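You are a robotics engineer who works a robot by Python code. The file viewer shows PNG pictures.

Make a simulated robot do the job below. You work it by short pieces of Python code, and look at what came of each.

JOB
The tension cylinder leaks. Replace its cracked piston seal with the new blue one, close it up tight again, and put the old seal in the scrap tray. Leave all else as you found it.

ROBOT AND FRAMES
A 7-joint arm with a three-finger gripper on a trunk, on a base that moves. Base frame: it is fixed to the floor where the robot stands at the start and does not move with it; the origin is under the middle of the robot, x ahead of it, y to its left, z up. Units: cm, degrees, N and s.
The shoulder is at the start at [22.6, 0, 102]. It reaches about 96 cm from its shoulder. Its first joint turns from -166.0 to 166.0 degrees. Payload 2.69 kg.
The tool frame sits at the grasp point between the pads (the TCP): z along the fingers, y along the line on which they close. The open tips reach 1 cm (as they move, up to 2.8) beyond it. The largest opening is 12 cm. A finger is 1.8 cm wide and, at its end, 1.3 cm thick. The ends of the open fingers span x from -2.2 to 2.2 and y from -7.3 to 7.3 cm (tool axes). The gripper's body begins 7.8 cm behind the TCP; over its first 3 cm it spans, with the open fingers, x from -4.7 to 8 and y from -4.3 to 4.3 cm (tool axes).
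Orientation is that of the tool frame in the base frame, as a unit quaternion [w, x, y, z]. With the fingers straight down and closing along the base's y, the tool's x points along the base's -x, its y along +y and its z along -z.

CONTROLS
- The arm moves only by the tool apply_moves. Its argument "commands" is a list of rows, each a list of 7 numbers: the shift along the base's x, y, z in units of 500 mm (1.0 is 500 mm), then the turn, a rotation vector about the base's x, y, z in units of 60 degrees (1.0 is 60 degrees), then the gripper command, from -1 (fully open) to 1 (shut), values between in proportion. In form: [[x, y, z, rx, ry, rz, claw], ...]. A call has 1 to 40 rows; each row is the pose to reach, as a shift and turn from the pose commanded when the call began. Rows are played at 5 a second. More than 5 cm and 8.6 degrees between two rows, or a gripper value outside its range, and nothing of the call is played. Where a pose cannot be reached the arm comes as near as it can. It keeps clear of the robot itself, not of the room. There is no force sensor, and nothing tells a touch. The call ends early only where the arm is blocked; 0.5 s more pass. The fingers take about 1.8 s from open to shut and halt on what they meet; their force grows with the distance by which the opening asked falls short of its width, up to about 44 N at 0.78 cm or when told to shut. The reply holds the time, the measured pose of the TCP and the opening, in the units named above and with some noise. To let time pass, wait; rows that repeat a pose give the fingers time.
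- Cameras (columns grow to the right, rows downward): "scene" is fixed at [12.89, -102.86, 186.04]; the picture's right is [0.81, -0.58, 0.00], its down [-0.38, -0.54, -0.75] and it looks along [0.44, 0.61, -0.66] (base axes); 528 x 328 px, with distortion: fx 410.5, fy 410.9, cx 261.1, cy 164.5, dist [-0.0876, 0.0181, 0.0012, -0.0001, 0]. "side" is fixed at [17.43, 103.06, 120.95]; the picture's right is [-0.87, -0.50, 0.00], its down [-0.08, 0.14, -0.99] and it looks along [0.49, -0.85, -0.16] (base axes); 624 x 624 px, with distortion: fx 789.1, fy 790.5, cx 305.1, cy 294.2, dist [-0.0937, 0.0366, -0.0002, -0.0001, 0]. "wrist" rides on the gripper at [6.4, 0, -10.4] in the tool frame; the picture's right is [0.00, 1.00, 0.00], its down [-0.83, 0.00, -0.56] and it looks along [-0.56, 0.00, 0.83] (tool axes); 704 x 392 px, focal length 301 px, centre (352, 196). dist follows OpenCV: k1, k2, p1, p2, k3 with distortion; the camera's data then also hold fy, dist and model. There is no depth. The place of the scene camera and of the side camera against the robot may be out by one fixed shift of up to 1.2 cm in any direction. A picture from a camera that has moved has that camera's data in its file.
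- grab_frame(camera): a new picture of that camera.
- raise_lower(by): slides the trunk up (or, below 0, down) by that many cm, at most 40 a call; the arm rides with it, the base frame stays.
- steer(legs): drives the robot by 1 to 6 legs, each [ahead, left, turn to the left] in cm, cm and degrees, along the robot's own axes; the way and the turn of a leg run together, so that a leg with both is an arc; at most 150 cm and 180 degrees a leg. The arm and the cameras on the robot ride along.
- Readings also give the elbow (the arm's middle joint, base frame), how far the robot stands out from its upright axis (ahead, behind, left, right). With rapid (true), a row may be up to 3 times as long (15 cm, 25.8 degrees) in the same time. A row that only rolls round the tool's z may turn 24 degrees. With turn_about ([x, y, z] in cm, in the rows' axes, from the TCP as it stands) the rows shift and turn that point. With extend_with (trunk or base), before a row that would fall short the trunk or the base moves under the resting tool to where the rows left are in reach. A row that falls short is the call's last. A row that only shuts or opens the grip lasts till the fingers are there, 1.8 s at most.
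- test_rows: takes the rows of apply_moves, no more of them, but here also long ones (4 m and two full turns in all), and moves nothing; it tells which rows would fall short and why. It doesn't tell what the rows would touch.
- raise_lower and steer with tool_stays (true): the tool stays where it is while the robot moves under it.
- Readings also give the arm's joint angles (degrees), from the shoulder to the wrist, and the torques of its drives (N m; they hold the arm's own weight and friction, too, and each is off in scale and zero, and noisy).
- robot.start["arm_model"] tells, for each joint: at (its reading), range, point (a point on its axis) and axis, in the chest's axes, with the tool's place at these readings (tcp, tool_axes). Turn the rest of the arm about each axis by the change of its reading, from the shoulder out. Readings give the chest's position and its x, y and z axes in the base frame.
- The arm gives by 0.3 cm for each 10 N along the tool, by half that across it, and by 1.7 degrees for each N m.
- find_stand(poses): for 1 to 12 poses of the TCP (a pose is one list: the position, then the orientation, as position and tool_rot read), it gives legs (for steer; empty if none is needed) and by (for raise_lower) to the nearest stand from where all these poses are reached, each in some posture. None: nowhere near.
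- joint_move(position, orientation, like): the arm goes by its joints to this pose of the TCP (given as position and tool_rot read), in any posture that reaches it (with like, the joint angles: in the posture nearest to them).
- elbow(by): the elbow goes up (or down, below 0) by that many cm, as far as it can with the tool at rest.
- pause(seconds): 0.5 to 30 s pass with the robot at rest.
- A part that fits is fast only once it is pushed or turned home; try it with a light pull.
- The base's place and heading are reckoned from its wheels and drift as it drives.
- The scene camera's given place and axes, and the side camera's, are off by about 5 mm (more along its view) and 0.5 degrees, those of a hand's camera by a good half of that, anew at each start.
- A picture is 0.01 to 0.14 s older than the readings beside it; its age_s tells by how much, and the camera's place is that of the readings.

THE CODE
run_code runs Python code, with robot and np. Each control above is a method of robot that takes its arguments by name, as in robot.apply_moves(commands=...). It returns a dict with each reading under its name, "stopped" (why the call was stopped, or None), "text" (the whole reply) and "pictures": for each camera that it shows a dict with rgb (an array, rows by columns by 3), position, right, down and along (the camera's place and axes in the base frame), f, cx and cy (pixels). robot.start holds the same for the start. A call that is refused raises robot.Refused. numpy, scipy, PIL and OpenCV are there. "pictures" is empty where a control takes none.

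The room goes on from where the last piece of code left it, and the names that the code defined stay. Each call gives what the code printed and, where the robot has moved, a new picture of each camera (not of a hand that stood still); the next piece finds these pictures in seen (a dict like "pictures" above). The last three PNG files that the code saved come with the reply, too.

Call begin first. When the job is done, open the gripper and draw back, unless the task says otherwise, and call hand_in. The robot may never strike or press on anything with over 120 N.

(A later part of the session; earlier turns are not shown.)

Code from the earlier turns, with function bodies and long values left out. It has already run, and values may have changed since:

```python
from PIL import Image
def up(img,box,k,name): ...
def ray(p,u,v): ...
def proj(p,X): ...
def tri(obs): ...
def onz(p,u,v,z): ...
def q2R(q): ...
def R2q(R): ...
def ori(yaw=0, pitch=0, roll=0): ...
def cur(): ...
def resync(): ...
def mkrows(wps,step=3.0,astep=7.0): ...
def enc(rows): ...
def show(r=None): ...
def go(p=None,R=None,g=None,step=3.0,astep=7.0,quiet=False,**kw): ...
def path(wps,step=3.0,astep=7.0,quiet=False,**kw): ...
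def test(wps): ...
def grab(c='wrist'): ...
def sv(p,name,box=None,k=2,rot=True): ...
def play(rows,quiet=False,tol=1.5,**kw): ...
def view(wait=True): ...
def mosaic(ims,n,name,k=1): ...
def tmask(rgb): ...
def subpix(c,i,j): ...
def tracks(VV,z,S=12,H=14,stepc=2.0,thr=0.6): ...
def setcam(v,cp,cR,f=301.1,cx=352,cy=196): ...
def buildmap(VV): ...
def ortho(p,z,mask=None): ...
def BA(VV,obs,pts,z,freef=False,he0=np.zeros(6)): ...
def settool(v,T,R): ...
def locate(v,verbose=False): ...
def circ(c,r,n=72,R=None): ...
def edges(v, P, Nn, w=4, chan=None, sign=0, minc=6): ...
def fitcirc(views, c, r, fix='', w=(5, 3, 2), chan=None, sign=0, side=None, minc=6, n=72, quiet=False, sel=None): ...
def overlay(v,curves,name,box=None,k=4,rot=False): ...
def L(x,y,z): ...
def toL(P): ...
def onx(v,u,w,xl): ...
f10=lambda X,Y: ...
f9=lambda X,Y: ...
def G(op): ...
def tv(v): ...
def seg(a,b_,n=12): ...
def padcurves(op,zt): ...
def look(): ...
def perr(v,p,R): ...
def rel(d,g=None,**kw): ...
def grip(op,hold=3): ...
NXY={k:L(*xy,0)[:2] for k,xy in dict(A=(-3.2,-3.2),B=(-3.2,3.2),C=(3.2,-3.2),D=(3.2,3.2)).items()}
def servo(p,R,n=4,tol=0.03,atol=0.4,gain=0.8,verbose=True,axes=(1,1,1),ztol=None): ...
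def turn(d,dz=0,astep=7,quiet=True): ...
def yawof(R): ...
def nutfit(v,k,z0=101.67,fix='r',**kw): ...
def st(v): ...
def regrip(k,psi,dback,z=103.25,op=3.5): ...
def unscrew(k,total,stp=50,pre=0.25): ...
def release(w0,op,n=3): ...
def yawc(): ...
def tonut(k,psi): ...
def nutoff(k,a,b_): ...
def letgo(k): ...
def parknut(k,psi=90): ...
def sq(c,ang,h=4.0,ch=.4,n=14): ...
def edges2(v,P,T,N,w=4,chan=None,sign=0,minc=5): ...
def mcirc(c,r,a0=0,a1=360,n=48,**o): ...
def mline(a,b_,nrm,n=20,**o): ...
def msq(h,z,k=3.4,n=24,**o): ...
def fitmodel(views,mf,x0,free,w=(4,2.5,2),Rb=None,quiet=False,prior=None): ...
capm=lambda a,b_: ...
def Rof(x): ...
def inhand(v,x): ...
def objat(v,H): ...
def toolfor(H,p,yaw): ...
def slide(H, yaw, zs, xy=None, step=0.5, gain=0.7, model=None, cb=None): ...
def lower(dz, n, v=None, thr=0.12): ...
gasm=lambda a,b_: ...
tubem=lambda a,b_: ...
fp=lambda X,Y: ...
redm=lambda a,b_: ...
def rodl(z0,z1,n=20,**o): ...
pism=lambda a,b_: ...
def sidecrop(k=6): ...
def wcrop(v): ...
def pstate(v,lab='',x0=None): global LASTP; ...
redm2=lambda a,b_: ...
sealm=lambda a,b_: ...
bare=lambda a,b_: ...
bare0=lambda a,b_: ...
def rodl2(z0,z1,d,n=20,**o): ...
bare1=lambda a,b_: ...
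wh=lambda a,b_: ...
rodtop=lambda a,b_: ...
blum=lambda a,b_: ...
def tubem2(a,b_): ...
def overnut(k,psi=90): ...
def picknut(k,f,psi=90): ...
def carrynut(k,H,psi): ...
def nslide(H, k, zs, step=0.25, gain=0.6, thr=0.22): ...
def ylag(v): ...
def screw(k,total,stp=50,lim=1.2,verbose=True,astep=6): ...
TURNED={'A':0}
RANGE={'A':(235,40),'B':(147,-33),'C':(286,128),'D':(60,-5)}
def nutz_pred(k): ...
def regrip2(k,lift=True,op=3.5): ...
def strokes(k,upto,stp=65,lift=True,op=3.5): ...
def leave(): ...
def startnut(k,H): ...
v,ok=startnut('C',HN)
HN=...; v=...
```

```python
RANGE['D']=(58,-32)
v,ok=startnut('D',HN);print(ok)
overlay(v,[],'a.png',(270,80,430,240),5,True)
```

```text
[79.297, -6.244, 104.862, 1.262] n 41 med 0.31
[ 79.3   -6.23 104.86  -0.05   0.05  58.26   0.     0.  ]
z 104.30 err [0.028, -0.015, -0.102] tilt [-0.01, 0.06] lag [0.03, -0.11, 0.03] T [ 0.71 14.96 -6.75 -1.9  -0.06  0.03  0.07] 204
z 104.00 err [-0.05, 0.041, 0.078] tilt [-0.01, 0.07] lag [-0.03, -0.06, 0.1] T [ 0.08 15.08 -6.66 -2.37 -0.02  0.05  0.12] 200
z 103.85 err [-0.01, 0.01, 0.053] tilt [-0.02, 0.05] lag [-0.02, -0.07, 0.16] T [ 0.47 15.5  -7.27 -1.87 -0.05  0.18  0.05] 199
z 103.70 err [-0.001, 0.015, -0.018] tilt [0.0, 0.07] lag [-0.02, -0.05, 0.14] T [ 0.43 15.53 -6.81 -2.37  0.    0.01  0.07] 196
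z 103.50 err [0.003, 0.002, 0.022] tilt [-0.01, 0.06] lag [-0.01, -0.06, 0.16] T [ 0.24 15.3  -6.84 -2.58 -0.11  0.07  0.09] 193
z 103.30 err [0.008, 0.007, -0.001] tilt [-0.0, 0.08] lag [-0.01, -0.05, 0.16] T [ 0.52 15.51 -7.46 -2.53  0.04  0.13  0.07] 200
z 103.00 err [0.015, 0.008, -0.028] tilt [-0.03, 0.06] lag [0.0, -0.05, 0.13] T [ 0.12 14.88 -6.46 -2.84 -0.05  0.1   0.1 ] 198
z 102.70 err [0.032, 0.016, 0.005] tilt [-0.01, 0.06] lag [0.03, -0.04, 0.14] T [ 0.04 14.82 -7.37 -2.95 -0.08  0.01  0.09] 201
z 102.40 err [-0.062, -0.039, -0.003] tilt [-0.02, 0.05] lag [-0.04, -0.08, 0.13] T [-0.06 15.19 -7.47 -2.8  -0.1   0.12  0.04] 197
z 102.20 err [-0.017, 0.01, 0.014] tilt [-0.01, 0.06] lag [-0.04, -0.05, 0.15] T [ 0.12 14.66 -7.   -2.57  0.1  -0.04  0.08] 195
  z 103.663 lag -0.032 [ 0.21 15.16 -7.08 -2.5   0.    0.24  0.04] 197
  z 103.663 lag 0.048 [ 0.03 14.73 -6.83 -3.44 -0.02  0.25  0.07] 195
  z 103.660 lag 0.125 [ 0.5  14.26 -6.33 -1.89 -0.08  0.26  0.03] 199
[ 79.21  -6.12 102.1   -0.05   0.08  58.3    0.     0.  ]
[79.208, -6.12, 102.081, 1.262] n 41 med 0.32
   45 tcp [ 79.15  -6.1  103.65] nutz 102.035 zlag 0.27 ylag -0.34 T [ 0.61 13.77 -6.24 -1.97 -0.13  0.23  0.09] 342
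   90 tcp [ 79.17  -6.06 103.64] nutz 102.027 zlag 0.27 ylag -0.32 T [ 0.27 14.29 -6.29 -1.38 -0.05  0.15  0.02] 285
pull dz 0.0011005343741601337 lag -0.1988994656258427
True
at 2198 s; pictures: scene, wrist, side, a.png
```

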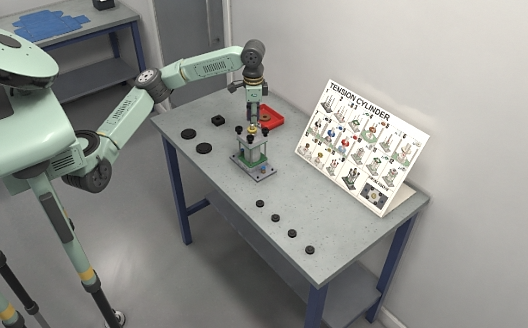

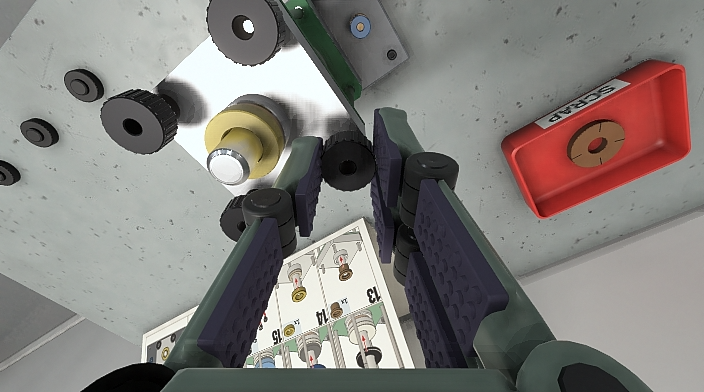

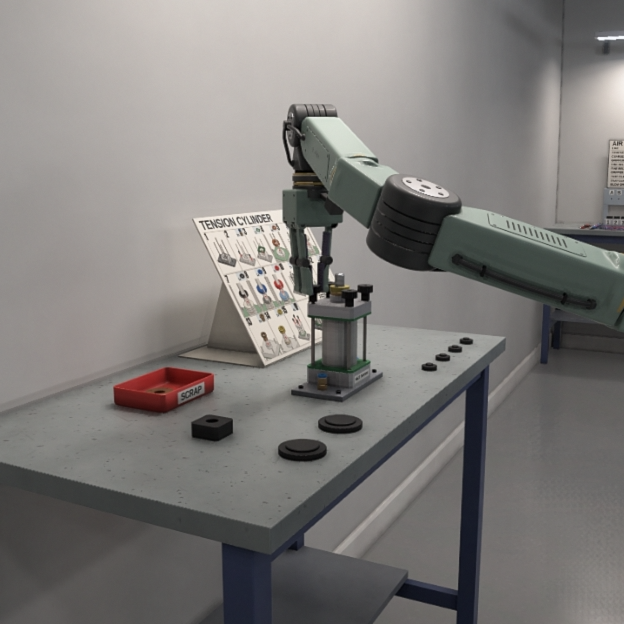

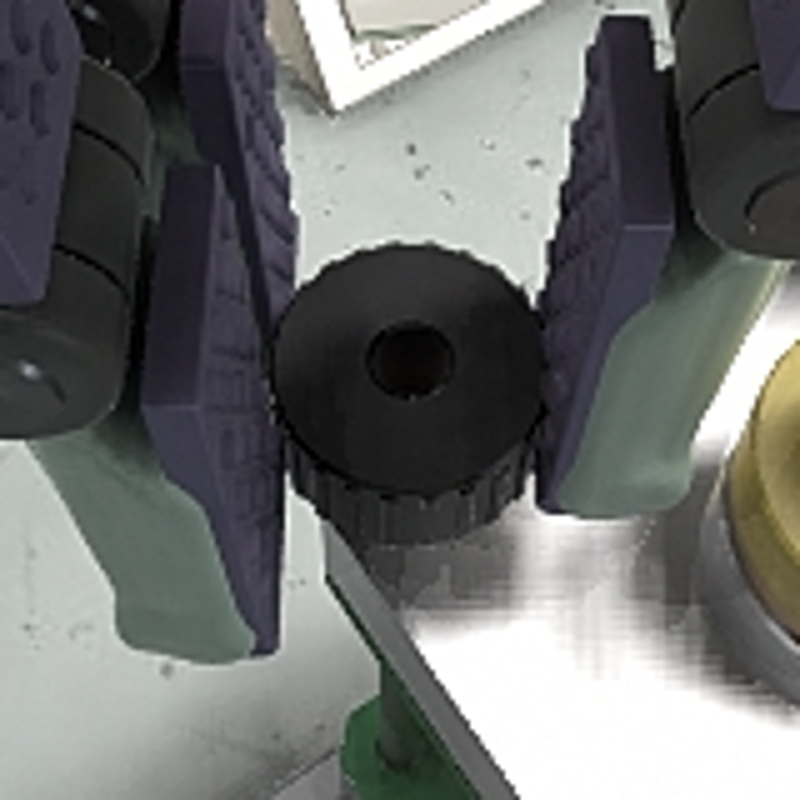

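```python
turn(27,dz=27/3600,astep=5);TURNED['D']-=27;RANGE['D']=(60,-5)
v=look();st(v)
v=strokes('D',700,stp=65,lift=False,op=3.4)
overlay(v,[],'a.png',(270,80,430,240),5,True)
```

```text
tp [ 79.16  -6.09 103.64] cmd [ 79.19  -6.07 103.52] ypr [-4.99  0.33 -0.19] cyaw -5.0 T [ 1.44 15.1  -7.5  -2.   -0.14 -0.52  0.03] op 2.29
D open 2.31 turned 128 nutz 102.004 pred 102.034 ylag 0.17 T [-0.2  14.95 -7.43 -2.12  0.12  0.1   0.02] 307
D open 2.31 turned 193 nutz 101.989 pred 102.016 ylag -0.21 T [ 0.34 15.55 -6.97 -2.63  0.06  0.18  0.11] 311
D open 2.35 turned 258 nutz 101.973 pred 101.998 ylag -0.19 T [ 0.76 15.39 -7.5  -2.9   0.22 -0.56  0.19] 308
D open 2.31 turned 323 nutz 101.955 pred 101.980 ylag -0.11 T [ 0.45 15.3  -6.78 -2.7   0.06  0.11  0.13] 308
D open 2.3 turned 388 nutz 101.944 pred 101.962 ylag -0.20 T [-1.45 15.48 -6.9  -2.86  0.5   0.16  0.04] 305
D open 2.32 turned 453 nutz 101.919 pred 101.944 ylag -0.21 T [-0.51 15.24 -6.73 -3.17  0.41  0.11  0.07] 301
D open 2.3 turned 518 nutz 101.906 pred 101.926 ylag -0.19 T [ 0.12 15.03 -6.63 -2.45 -0.02  0.11  0.02] 309
D open 2.31 turned 583 nutz 101.880 pred 101.908 ylag -0.03 T [ 0.3  15.4  -7.17 -2.74  0.11  0.18 -0.02] 307
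D open 2.31 turned 648 nutz 101.873 pred 101.890 ylag -0.28 T [ 0.48 15.06 -7.65 -2.47  0.3  -0.56  0.09] 303
D open 2.32 turned 700 nutz 101.856 pred 101.876 ylag 0.17 T [-1.05 14.81 -6.66 -1.79 -0.13  0.78  0.09] 342
at 2300 s; pictures: scene, wrist, side, a.png
```

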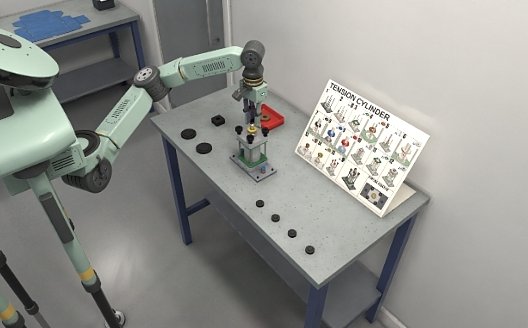

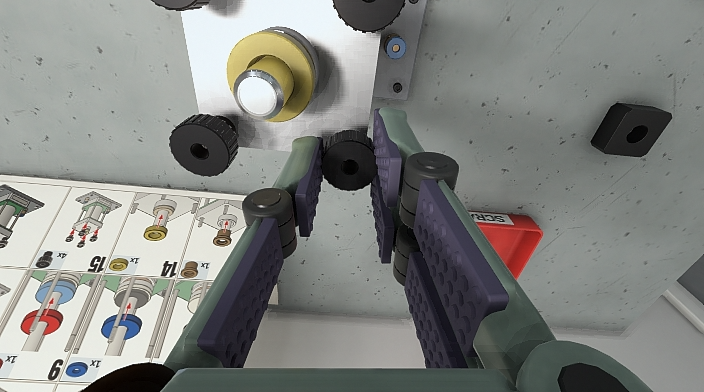

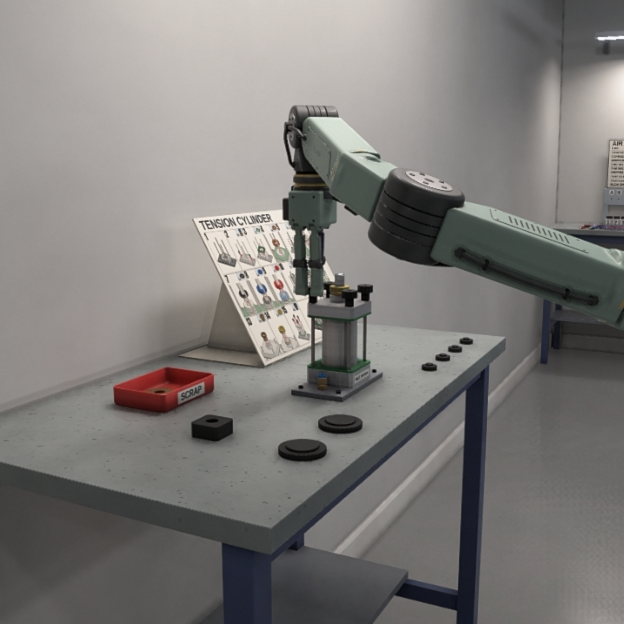

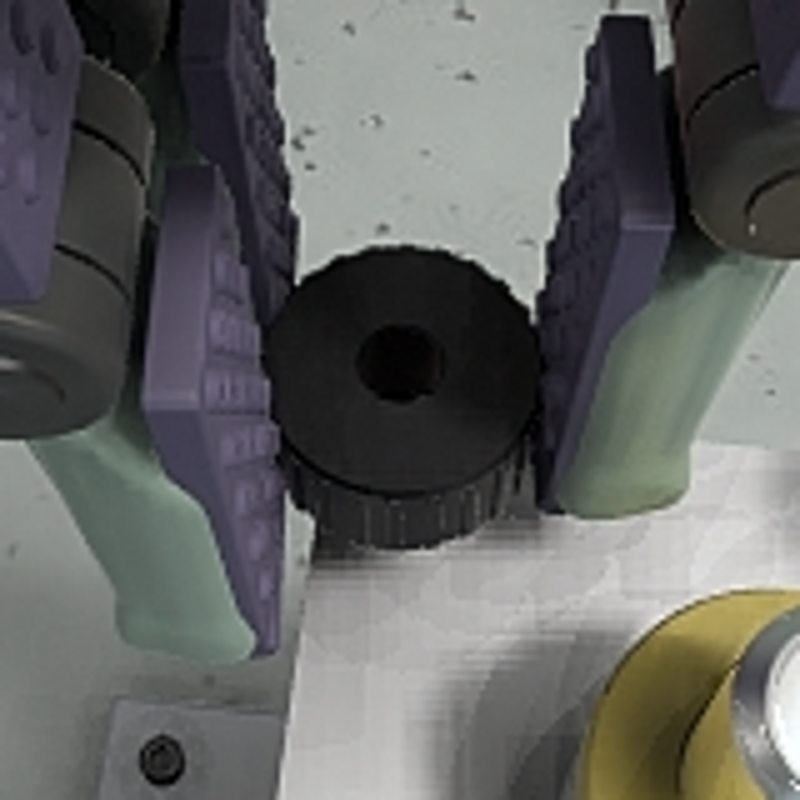

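```python
v=strokes('D',1350,stp=65,lift=False,op=3.4)
overlay(v,[],'a.png',(270,80,430,240),5,True)
```

```text
D open 2.32 turned 765 nutz 101.826 pred 101.857 ylag -0.35 T [-1.01 16.51 -7.36 -3.81  0.71 -0.02  0.15] 304
D open 2.32 turned 830 nutz 101.810 pred 101.839 ylag -0.09 T [ 0.28 15.79 -6.65 -1.62  0.09  0.11  0.03] 305
D open 2.31 turned 895 nutz 101.801 pred 101.821 ylag 0.01 T [-1.22 15.5  -6.4  -2.52  0.26  0.91  0.08] 312
D open 2.31 turned 960 nutz 101.790 pred 101.803 ylag -0.13 T [-0.2  15.24 -7.03 -2.71  0.01  0.15  0.01] 299
D open 2.3 turned 1025 nutz 101.765 pred 101.785 ylag -0.19 T [-1.14 15.41 -6.76 -4.14  0.92 -0.42  0.08] 306
D open 2.35 turned 1090 nutz 101.743 pred 101.767 ylag -0.23 T [-1.24 13.93 -5.89 -2.63  0.18  0.88  0.15] 305
D open 2.33 turned 1155 nutz 101.725 pred 101.749 ylag 0.12 T [-1.39 15.34 -6.57 -3.18  0.33  0.87  0.09] 302
D open 2.34 turned 1220 nutz 101.715 pred 101.731 ylag 0.07 T [-0.93 14.53 -5.86 -3.29  0.41  0.21  0.05] 304
D open 2.34 turned 1285 nutz 101.692 pred 101.713 ylag -0.08 T [ 1.52 14.98 -7.46 -1.43 -0.53  0.03  0.08] 301
D open 2.33 turned 1350 nutz 101.683 pred 101.695 ylag 0.14 T [-0.19 15.38 -6.41 -2.26  0.06  0.05  0.06] 302
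at 2397 s; pictures: scene, wrist, side, a.png
```

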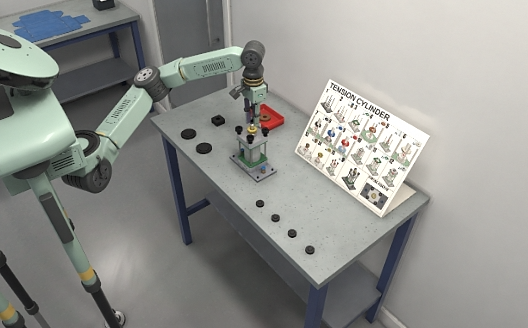

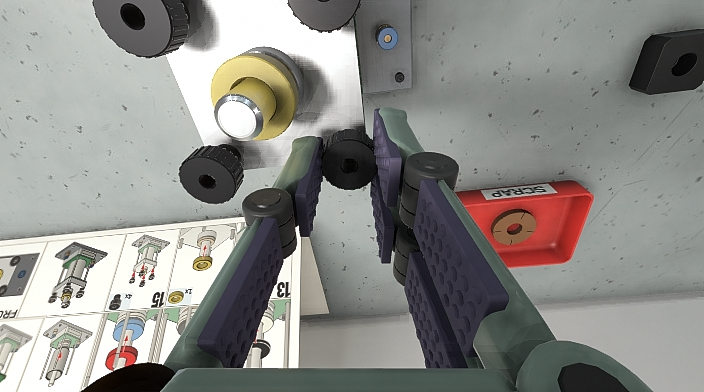

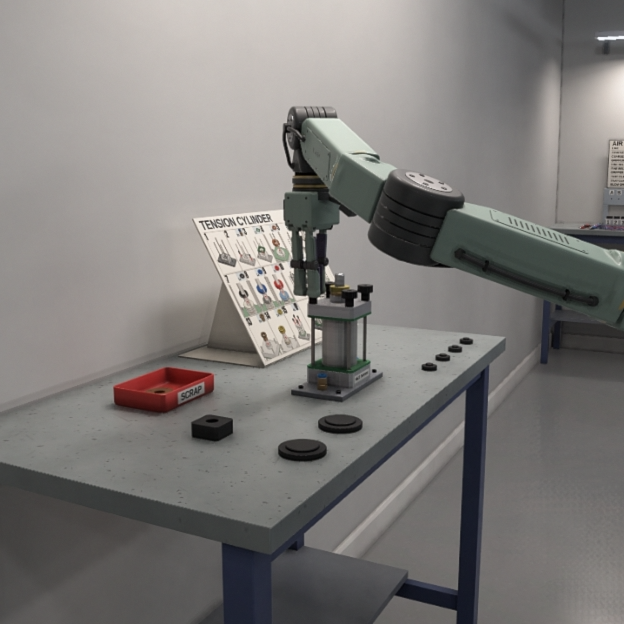

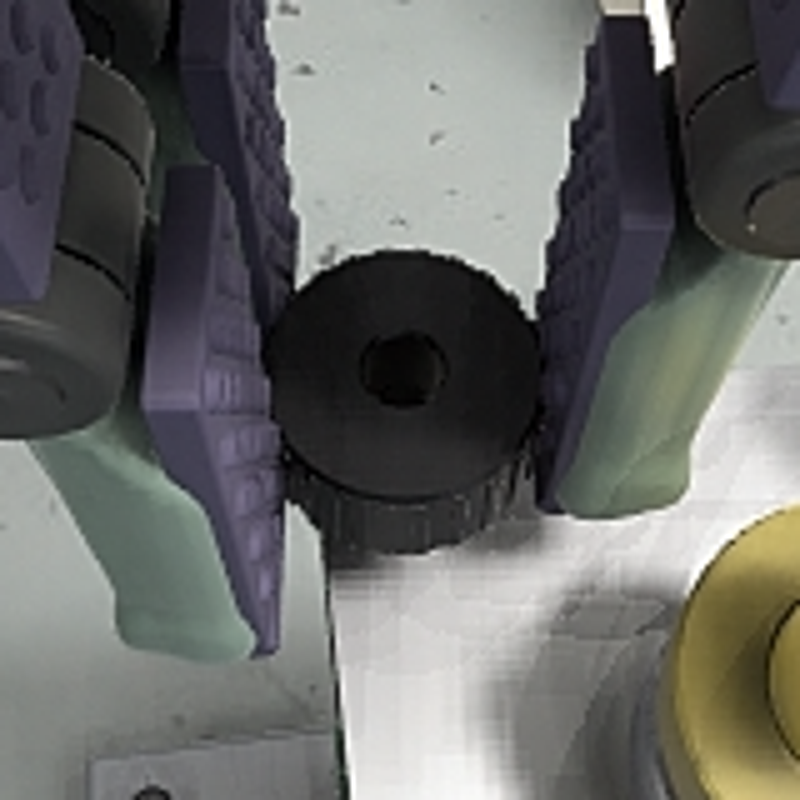

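```python
FR=[]
def tight(k,total,stp=8,lim=.45):
    v=look();y0=ylag(v);done=0;hit=0
    while done<total-1e-6:
        d=min(stp,total-done);turn(-d,astep=4);done+=d;v=look();TURNED[k]+=d;FR.append(v)
        nz=nutfit(v,k,fix='xyr',z0=v['tp'][2]-1.58)[2]
        print('  ',k,TURNED[k],'yaw %.0f'%yawc(),'nutz %.3f'%nz,'ylag %.2f'%ylag(v),'T7',v['T'][6],'open',v['open'])
        if abs(v['T'][6]-.08)>lim: hit+=1
        if hit>=1: break
    return v,hit
regrip2('D',False,3.4);v,hit=tight('D',65,13)
if not hit:
    regrip2('D',False,3.4);v,hit=tight('D',60,6)
overlay(v,[],'a.png',(270,80,430,240),5,True)
```

```text
D 1363 yaw 47 nutz 101.679 ylag 0.22 T7 0.18 open 2.29
   D 1376 yaw 34 nutz 101.683 ylag -0.05 T7 0.08 open 2.29
   D 1389 yaw 21 nutz 101.669 ylag -0.09 T7 0.17 open 2.29
   D 1402 yaw 8 nutz 101.668 ylag 0.04 T7 0.18 open 2.29
   D 1415 yaw -5 nutz 101.666 ylag -0.04 T7 0.11 open 2.29
   D 1421 yaw 54 nutz 101.673 ylag -0.01 T7 0.19 open 2.32
   D 1427 yaw 48 nutz 101.668 ylag 0.13 T7 0.05 open 2.32
   D 1433 yaw 42 nutz 101.651 ylag 0.07 T7 0.14 open 2.32
   D 1439 yaw 36 nutz 101.650 ylag -0.05 T7 0.14 open 2.32
   D 1445 yaw 30 nutz 101.659 ylag 0.22 T7 0.22 open 2.32
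   D 1451 yaw 24 nutz 101.665 ylag 0.25 T7 0.13 open 2.32
   D 1457 yaw 18 nutz 101.656 ylag -0.17 T7 0.12 open 2.32
   D 1463 yaw 12 nutz 101.642 ylag -0.19 T7 0.13 open 2.32
   D 1469 yaw 6 nutz 101.638 ylag 0.05 T7 0.21 open 2.32
   D 1475 yaw -0 nutz 101.649 ylag -0.03 T7 0.14 open 2.32
at 2431 s; pictures: scene, wrist, side, a.png
```

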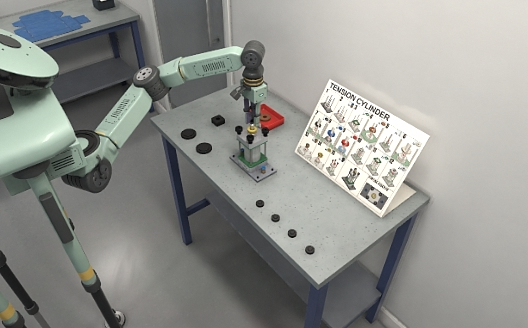

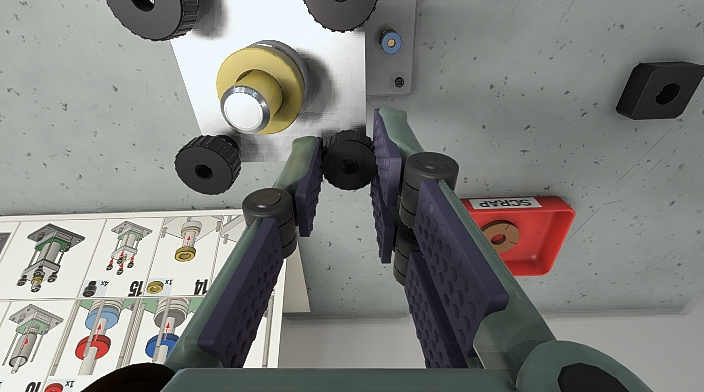

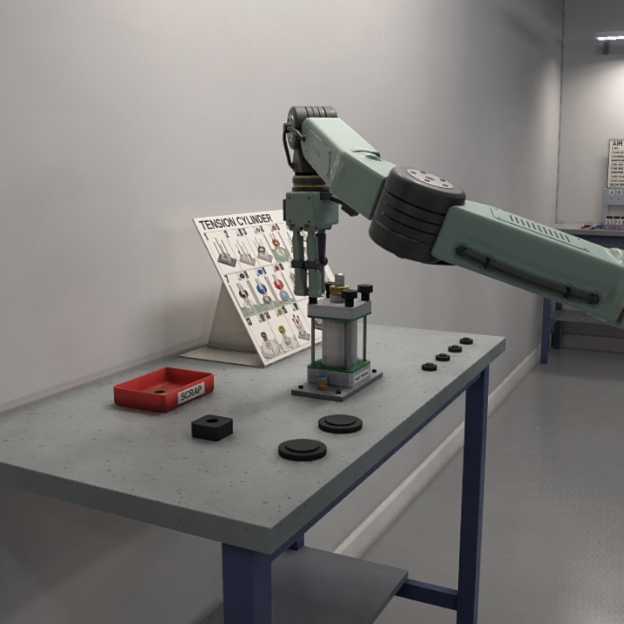

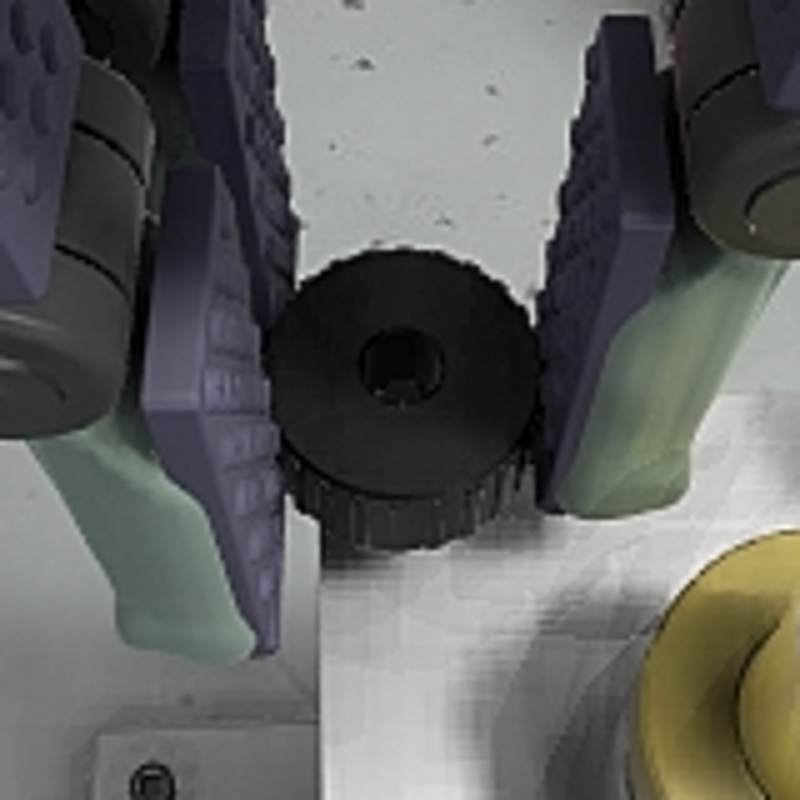

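```python
print([round(float(f['tp'][2]),3) for f in FR])
ims=[]
for f in FR[5:]:
    im=f['rgb'][122:197,315:385].astype(float);im=np.clip((im/255)**.5*255*1.2,0,255).astype(np.uint8)
    ims.append(np.array(Image.fromarray(im[::-1,::-1].copy()).resize((280,300),Image.BICUBIC)))
Image.fromarray(np.vstack([np.hstack(ims[:5]),np.hstack(ims[5:10])])).save('a.png')
```

```text
[103.26, 103.256, 103.256, 103.257, 103.254, 103.297, 103.296, 103.294, 103.293, 103.292, 103.291, 103.289, 103.288, 103.288, 103.286]
at 2431 s; pictures: a.png
```

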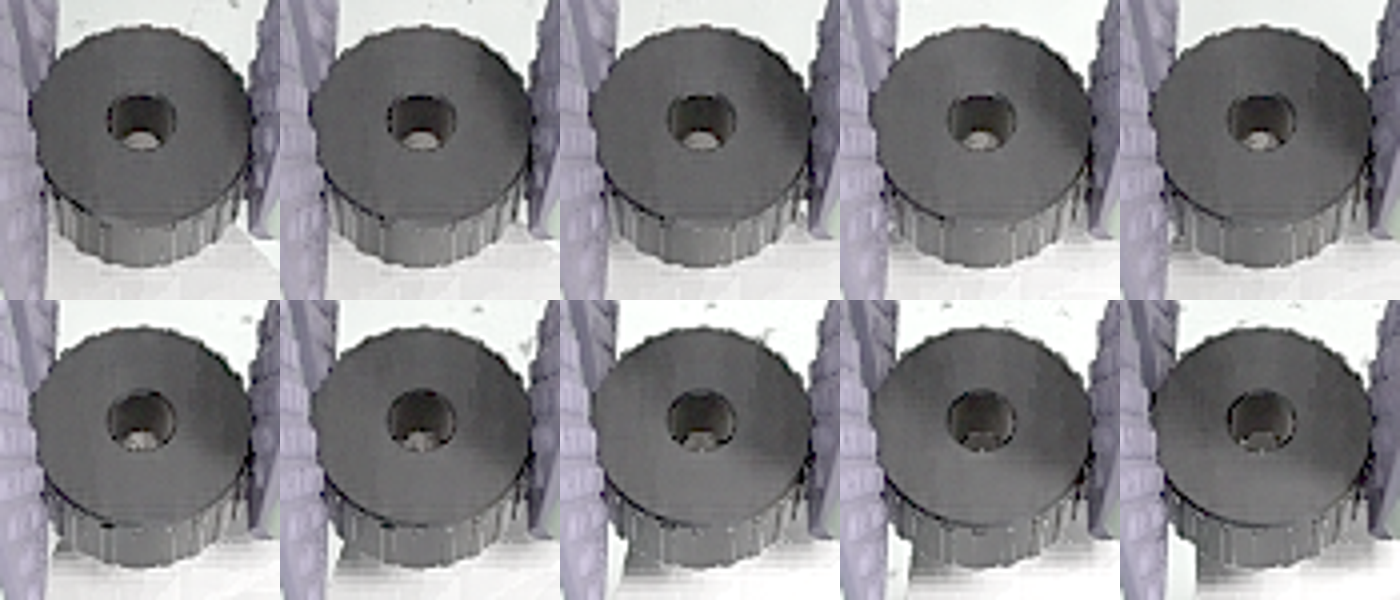

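```python
FR=[]
regrip2('D',False,3.4);v,hit=tight('D',63,7)
def knurl(FR,name='a.png'):
    ims=[]
    for f in FR[-10:]:
        im=f['rgb'][122:197,315:385].astype(float);im=np.clip((im/255)**.5*255*1.2,0,255).astype(np.uint8)
        ims.append(np.array(Image.fromarray(im[::-1,::-1].copy()).resize((280,300),Image.BICUBIC)))
    while len(ims)<10: ims.append(ims[0]*0)
    Image.fromarray(np.vstack([np.hstack(ims[:5]),np.hstack(ims[5:10])])).save(name)
    print([round(float(f['tp'][2]),3) for f in FR])
knurl(FR)
```

```text
D 1482 yaw 53 nutz 101.673 ylag 0.07 T7 0.14 open 2.32
   D 1489 yaw 46 nutz 101.645 ylag 0.10 T7 0.13 open 2.32
   D 1496 yaw 39 nutz 101.657 ylag 0.31 T7 0.04 open 2.32
   D 1503 yaw 32 nutz 101.660 ylag 0.26 T7 0.13 open 2.32
   D 1510 yaw 25 nutz 101.644 ylag 0.22 T7 0.15 open 2.32
   D 1517 yaw 18 nutz 101.654 ylag 0.01 T7 0.12 open 2.32
   D 1524 yaw 11 nutz 101.637 ylag 0.27 T7 0.18 open 2.32
   D 1531 yaw 4 nutz 101.634 ylag 0.24 T7 0.2 open 2.32
   D 1538 yaw -3 nutz 101.639 ylag 0.01 T7 0.1 open 2.32
[103.306, 103.303, 103.303, 103.303, 103.299, 103.298, 103.297, 103.296, 103.295]
at 2448 s; pictures: scene, wrist, side, a.png
```

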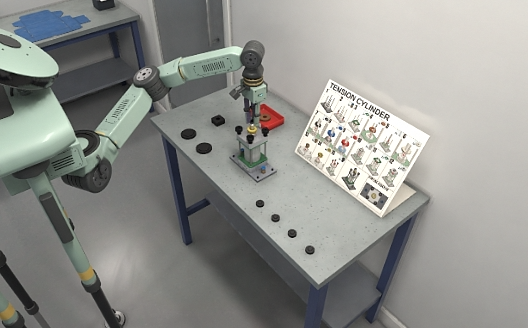

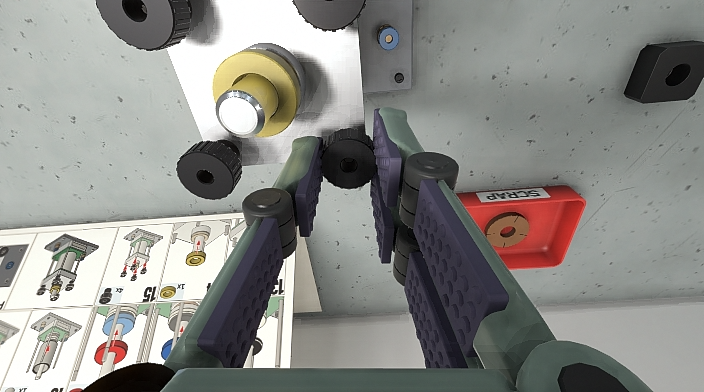

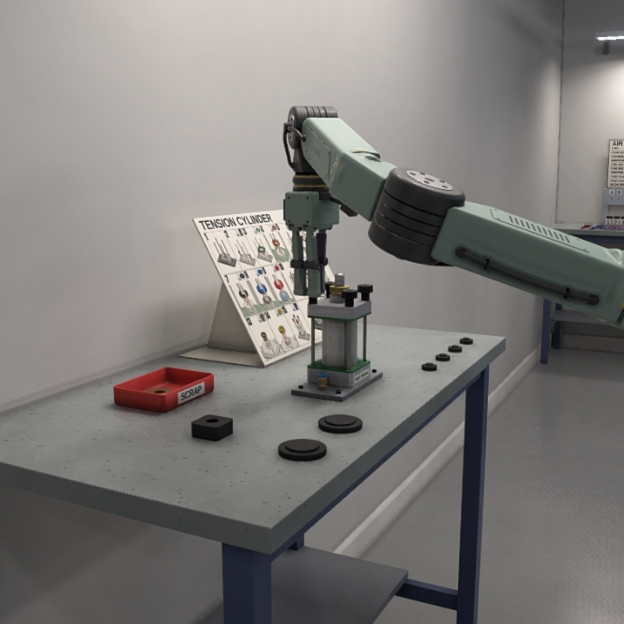

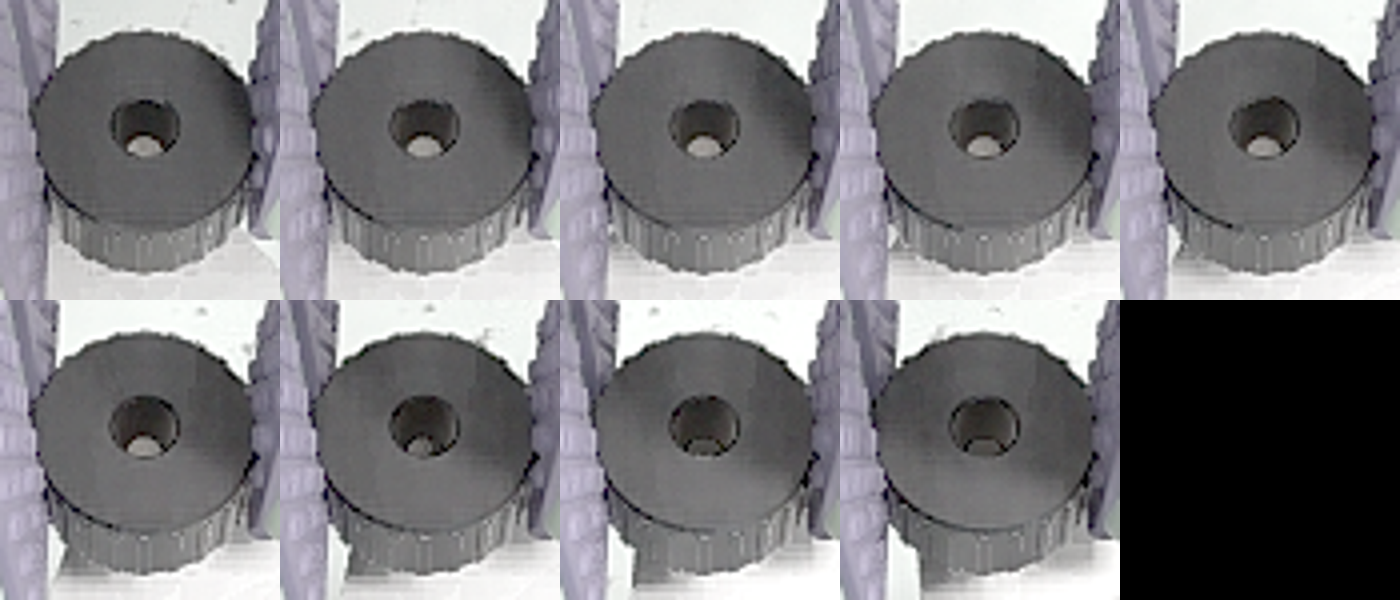

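```python
for n_,o_ in list(globals().items()):
    try:
        if isinstance(o_,dict) and 'rgb' in o_ and 'tp' in o_: print(n_,o_['tp'].round(1),round(yawof(o_['tR'])[0]))
        elif isinstance(o_,list) and len(o_) and isinstance(o_[0],dict) and 'rgb' in o_[0]: print(n_,'list',len(o_),[np.round(q.get('tp',q.get('tcp',[0,0,0])),0).tolist() for q in o_[:12]])
    except Exception as e: pass
FR=[]
regrip2('D',False,3.4);v,hit=tight('D',63,7)
knurl(FR)
```

```text
v [ 79.2  -6.1 103.3] -3
V list 23 [[72.0, -9.0, 109.0], [76.0, -9.0, 108.0], [76.0, -9.0, 109.0], [76.0, -9.0, 109.0], [76.0, -9.0, 109.0], [76.0, -9.0, 109.0], [76.0, -9.0, 109.0], [76.0, -9.0, 109.0], [70.0, -9.0, 106.0], [67.0, -9.0, 102.0], [64.0, -9.0, 97.0], [64.0, -22.0, 103.0]]
w [ 68.1 -36.   96. ] 0
VR list 6 [[64.0, -22.0, 103.0], [68.0, -28.0, 100.0], [68.0, -36.0, 96.0], [67.0, -46.0, 96.0], [68.0, -36.0, 96.0], [70.0, -28.0, 100.0]]
VL list 4 [[70.0, 10.0, 103.0], [68.0, 16.0, 97.0], [74.0, 14.0, 100.0], [72.0, 12.0, 100.0]]
FV list 7 [[72.0, 12.0, 104.0], [72.0, 12.0, 104.0], [72.0, 12.0, 104.0], [72.0, 12.0, 104.0], [72.0, 12.0, 104.0], [72.0, 12.0, 104.0], [72.0, 12.0, 104.0]]
NV list 7 [[73.0, -13.0, 103.0], [73.0, -13.0, 103.0], [73.0, -13.0, 103.0], [73.0, -13.0, 103.0], [73.0, -13.0, 103.0], [73.0, -13.0, 103.0], [73.0, -13.0, 103.0]]
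f [ 79.2  -6.2 103.3] 0
CV list 5 [[76.0, -9.0, 108.0], [76.0, -10.0, 108.0], [76.0, -10.0, 108.0], [76.0, -10.0, 108.0], [70.0, -10.0, 104.0]]
WG [ 76.2  -9.5 103.7] 3
CG [76.3 -9.5 99.9] 3
GV list 4 [[76.0, -10.0, 108.0], [80.0, -9.0, 108.0], [76.0, -10.0, 108.0], [76.0, -10.0, 103.0]]
GG [76.1 -9.5 98.9] 3
TV list 3 [[76.0, -10.0, 108.0], [76.0, -9.0, 108.0], [76.0, -10.0, 105.0]]
TG [76.2 -9.5 97.3] 2
PV list 1 [[67.0, -10.0, 93.0]]
RV list 3 [[76.0, -9.0, 108.0], [76.0, -9.0, 108.0], [76.0, -9.0, 105.0]]
FL list 5 [[72.0, 12.0, 104.0], [79.0, 20.0, 97.0], [74.0, 14.0, 100.0], [68.0, 16.0, 97.0], [70.0, 10.0, 103.0]]
EMPTY [ 76.2  -9.6 109.7] 3
SV list 2 [[80.0, 21.0, 106.0], [73.0, 20.0, 95.0]]
KV list 3 [[80.0, 21.0, 106.0], [80.0, 21.0, 106.0], [80.0, 21.0, 106.0]]
VS [ 67.  -10.   93.1] 3
v0 [76.1 -9.5 96. ] 3
v1 [ 76.   -9.4 108.2] 3
VS2 [67.1 -9.9 93.4] 3
vt0 [66.4  9.  94.2] 2
FR list 9 [[79.0, -6.0, 103.0], [79.0, -6.0, 103.0], [79.0, -6.0, 103.0], [79.0, -6.0, 103.0], [79.0, -6.0, 103.0], [79.0, -6.0, 103.0], [79.0, -6.0, 103.0], [79.0, -6.0, 103.0], [79.0, -6.0, 103.0]]
   D 1545 yaw 53 nutz 101.653 ylag 0.24 T7 0.22 open 2.32
   D 1552 yaw 46 nutz 101.637 ylag 0.22 T7 0.16 open 2.32
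   D 1559 yaw 39 nutz 101.644 ylag -0.09 T7 0.16 open 2.32
   D 1566 yaw 32 nutz 101.640 ylag 0.36 T7 0.15 open 2.32
   D 1573 yaw 25 nutz 101.632 ylag 0.42 T7 0.08 open 2.32
   D 1580 yaw 18 nutz 101.636 ylag 0.50 T7 0.27 open 2.32
   D 1587 yaw 11 nutz 101.633 ylag 1.34 T7 0.56 open 2.37
[103.219, 103.218, 103.215, 103.215, 103.217, 103.22, 103.231]
at 2462 s; pictures: scene, wrist, side, a.png
```

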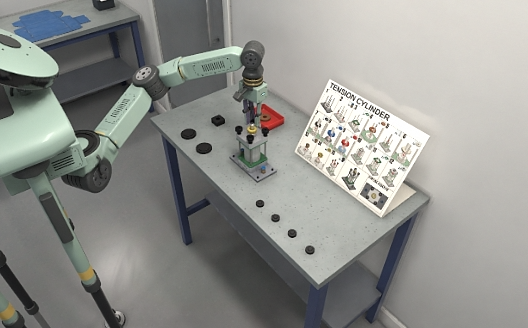

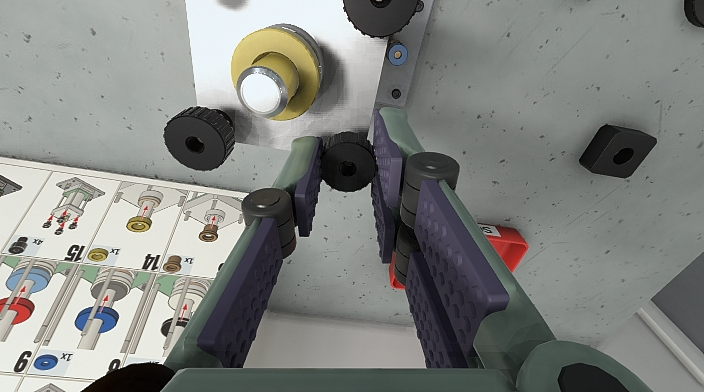

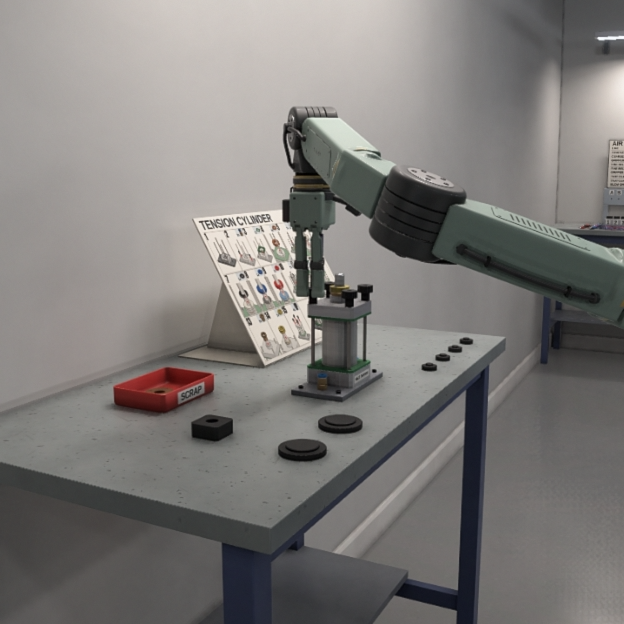

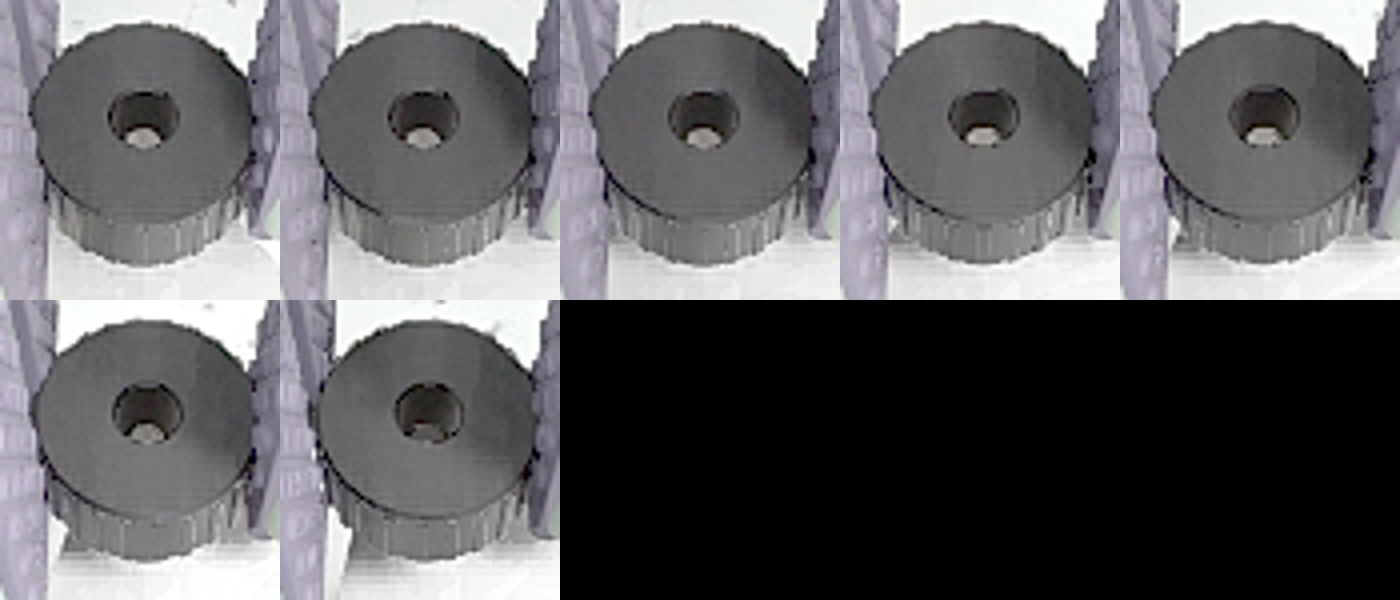

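```python
v,hit=tight('D',12,4,lim=1.2)
knurl(FR)
print([f['T'].tolist() for f in FR[-5:]])
```

```text
D 1591 yaw 7 nutz 101.628 ylag 0.66 T7 0.16 open 2.32
   D 1595 yaw 3 nutz 101.633 ylag 0.42 T7 0.34 open 2.32
   D 1599 yaw -1 nutz 101.628 ylag 0.53 T7 0.37 open 2.32
[103.219, 103.218, 103.215, 103.215, 103.217, 103.22, 103.231, 103.229, 103.23, 103.228]
[[0.65, 15.2, -7.83, -3.53, 0.41, -0.77, 0.27], [0.23, 15.57, -7.25, -3.17, 0.35, -0.67, 0.56], [0.19, 15.2, -7.51, -2.38, -0.31, 0.2, 0.16], [-0.26, 14.65, -6.79, -1.41, -0.21, 0.78, 0.34], [0.17, 14.87, -7.05, -2.14, -0.2, 0.72, 0.37]]
at 2466 s; pictures: scene, wrist, side, a.png
```

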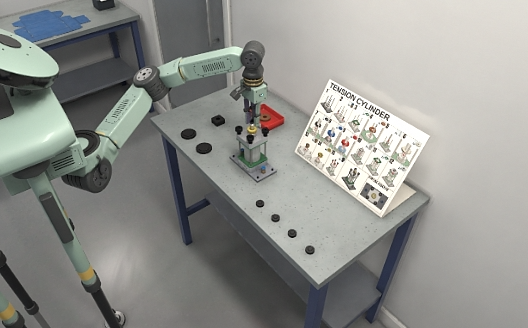

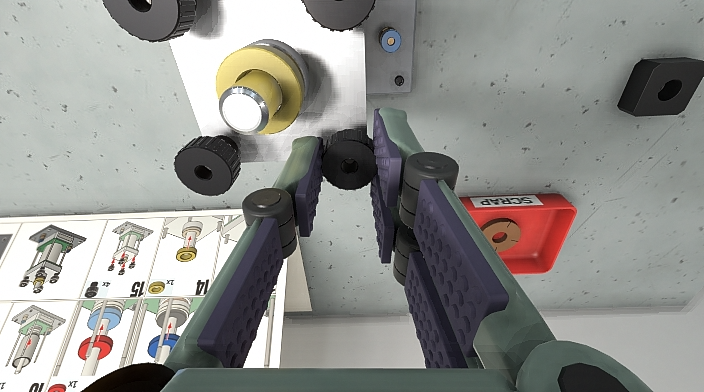

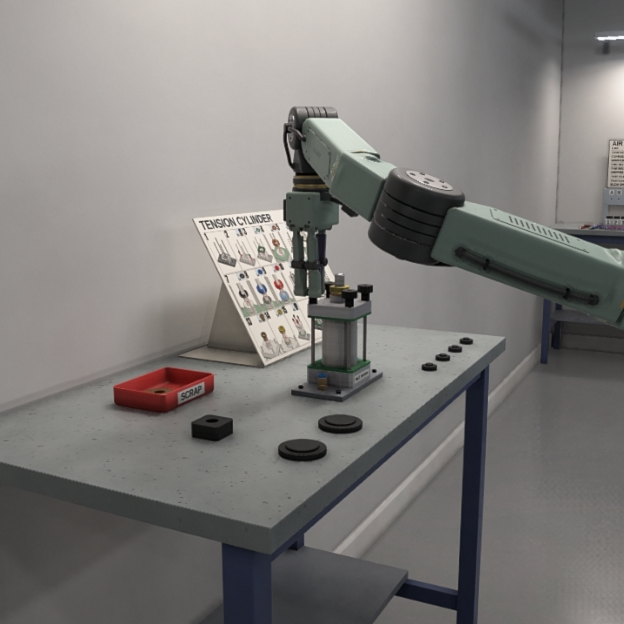

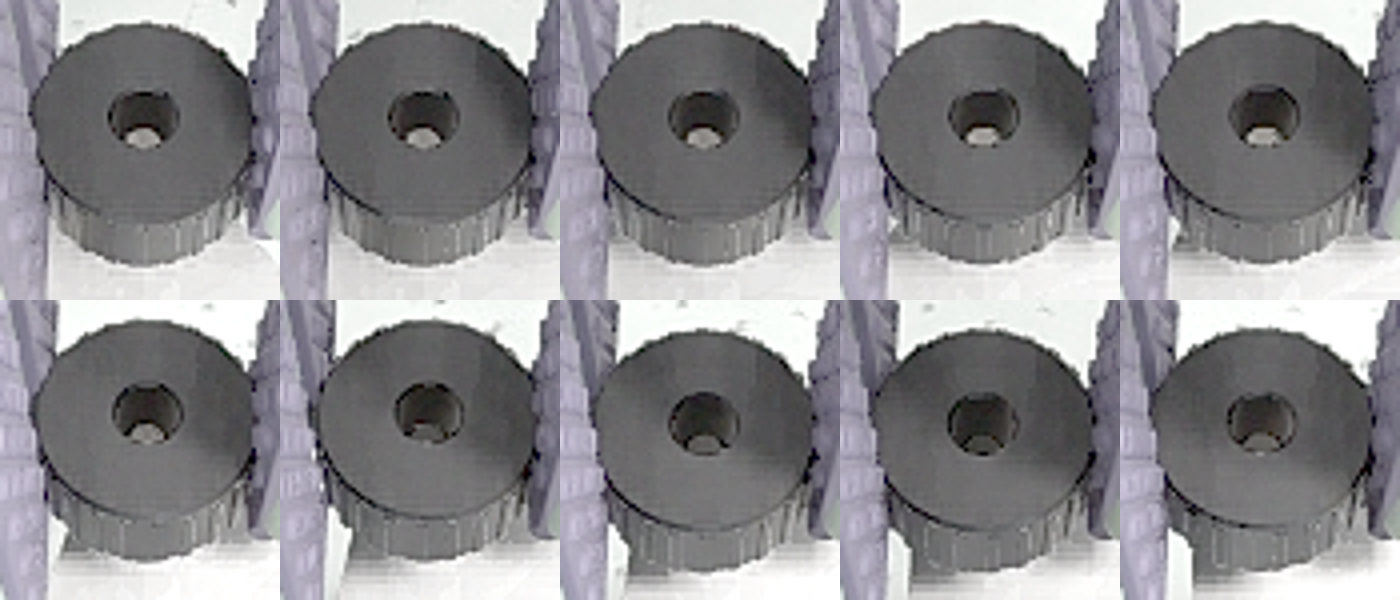

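```python
from scipy.ndimage import map_coordinates
def kphase(v,k,n=None,z=None):
    z=z or 101.635
    c=fitcirc([v],[*NXY[k],z],1.262,fix='rz',sign=1,side='far',w=(3,2),quiet=True)
    d=c[:2]-v['position'][:2];a0=np.arctan2(d[1],d[0]);a=a0+np.radians(np.linspace(-50,50,201))
    g=v['rgb'].astype(float).mean(2);S=0
    for r in np.linspace(1.2,1.32,7):
        uv=proj(v,np.c_[c[0]+r*np.cos(a),c[1]+r*np.sin(a),0*a+z]);S=S+map_coordinates(g,[uv[:,1],uv[:,0]],order=1)
    S=S/7;S=S-np.polyval(np.polyfit(a-a0,S,4),a-a0);W=np.hanning(len(a))**.5
    if n is None: return [(m,round(abs((S*W*np.exp(-1j*m*a)).sum())/W.sum(),1)) for m in range(14,44,2)]
    C=(S*W*np.exp(-1j*n*a)).sum()/W.sum()
    return (-np.degrees(np.angle(C))/n)%(360/n),abs(C)
for f in FR[:3]: print(kphase(f,'D'))
```

```text
[(14, np.float64(0.9)), (16, np.float64(0.4)), (18, np.float64(0.4)), (20, np.float64(2.4)), (22, np.float64(6.5)), (24, np.float64(8.2)), (26, np.float64(5.5)), (28, np.float64(1.4)), (30, np.float64(0.4)), (32, np.float64(0.9)), (34, np.float64(1.4)), (36, np.float64(0.7)), (38, np.float64(0.5)), (40, np.float64(0.3)), (42, np.float64(0.4))]
[(14, np.float64(0.4)), (16, np.float64(0.7)), (18, np.float64(0.7)), (20, np.float64(1.7)), (22, np.float64(5.4)), (24, np.float64(7.2)), (26, np.float64(5.1)), (28, np.float64(1.6)), (30, np.float64(0.9)), (32, np.float64(0.9)), (34, np.float64(1.0)), (36, np.float64(0.9)), (38, np.float64(0.9)), (40, np.float64(0.3)), (42, np.float64(0.9))]
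[(14, np.float64(0.5)), (16, np.float64(0.4)), (18, np.float64(0.5)), (20, np.float64(2.2)), (22, np.float64(6.4)), (24, np.float64(8.2)), (26, np.float64(5.7)), (28, np.float64(1.6)), (30, np.float64(0.5)), (32, np.float64(0.6)), (34, np.float64(0.8)), (36, np.float64(0.1)), (38, np.float64(0.6)), (40, np.float64(0.1)), (42, np.float64(0.9))]
at 2466 s; pictures: none, as the robot has not moved
```

```python
for f in FR: print(round(yawof(f['tR'])[0],1),np.round(kphase(f,'D',24),1),f['T'][6])
FR=[]
regrip2('D',False,3.4);FR.append(look());v,hit=tight('D',28,4,lim=1.2)
for f in FR: print(round(yawof(f['tR'])[0],1),np.round(kphase(f,'D',24),1),f['T'][6])
```

```text
53.2 [14.4  8.2] 0.22
46.2 [7.8 7.2] 0.16
38.9 [0.  8.2] 0.16
32.4 [9.2 7.9] 0.15
25.4 [3.1 8.7] 0.08
18.5 [1.2 8.8] 0.27
12.3 [1.  8.2] 0.56
7.7 [0.3 9.1] 0.16
3.4 [1.2 6.3] 0.34
-0.5 [0.8 9.3] 0.37
   D 1603 yaw 56 nutz 101.641 ylag 0.47 T7 0.32 open 2.3
   D 1607 yaw 52 nutz 101.630 ylag 0.60 T7 0.28 open 2.3
   D 1611 yaw 48 nutz 101.642 ylag 0.41 T7 0.33 open 2.3
   D 1615 yaw 44 nutz 101.634 ylag 0.66 T7 0.2 open 2.3
   D 1619 yaw 40 nutz 101.635 ylag 0.37 T7 0.22 open 2.3
   D 1623 yaw 36 nutz 101.636 ylag 0.33 T7 0.31 open 2.3
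   D 1627 yaw 32 nutz 101.629 ylag 0.44 T7 0.25 open 2.3
60.0 [1.2 7.6] 0.06
56.5 [0.6 6.9] 0.32
52.6 [0.8 6.9] 0.28
48.4 [1.5 6.8] 0.33
44.7 [0.9 8.1] 0.2
40.4 [1.2 7.8] 0.22
36.3 [1.  8.2] 0.31
32.4 [1.1 7.2] 0.25
at 2480 s; pictures: scene, wrist, side
```

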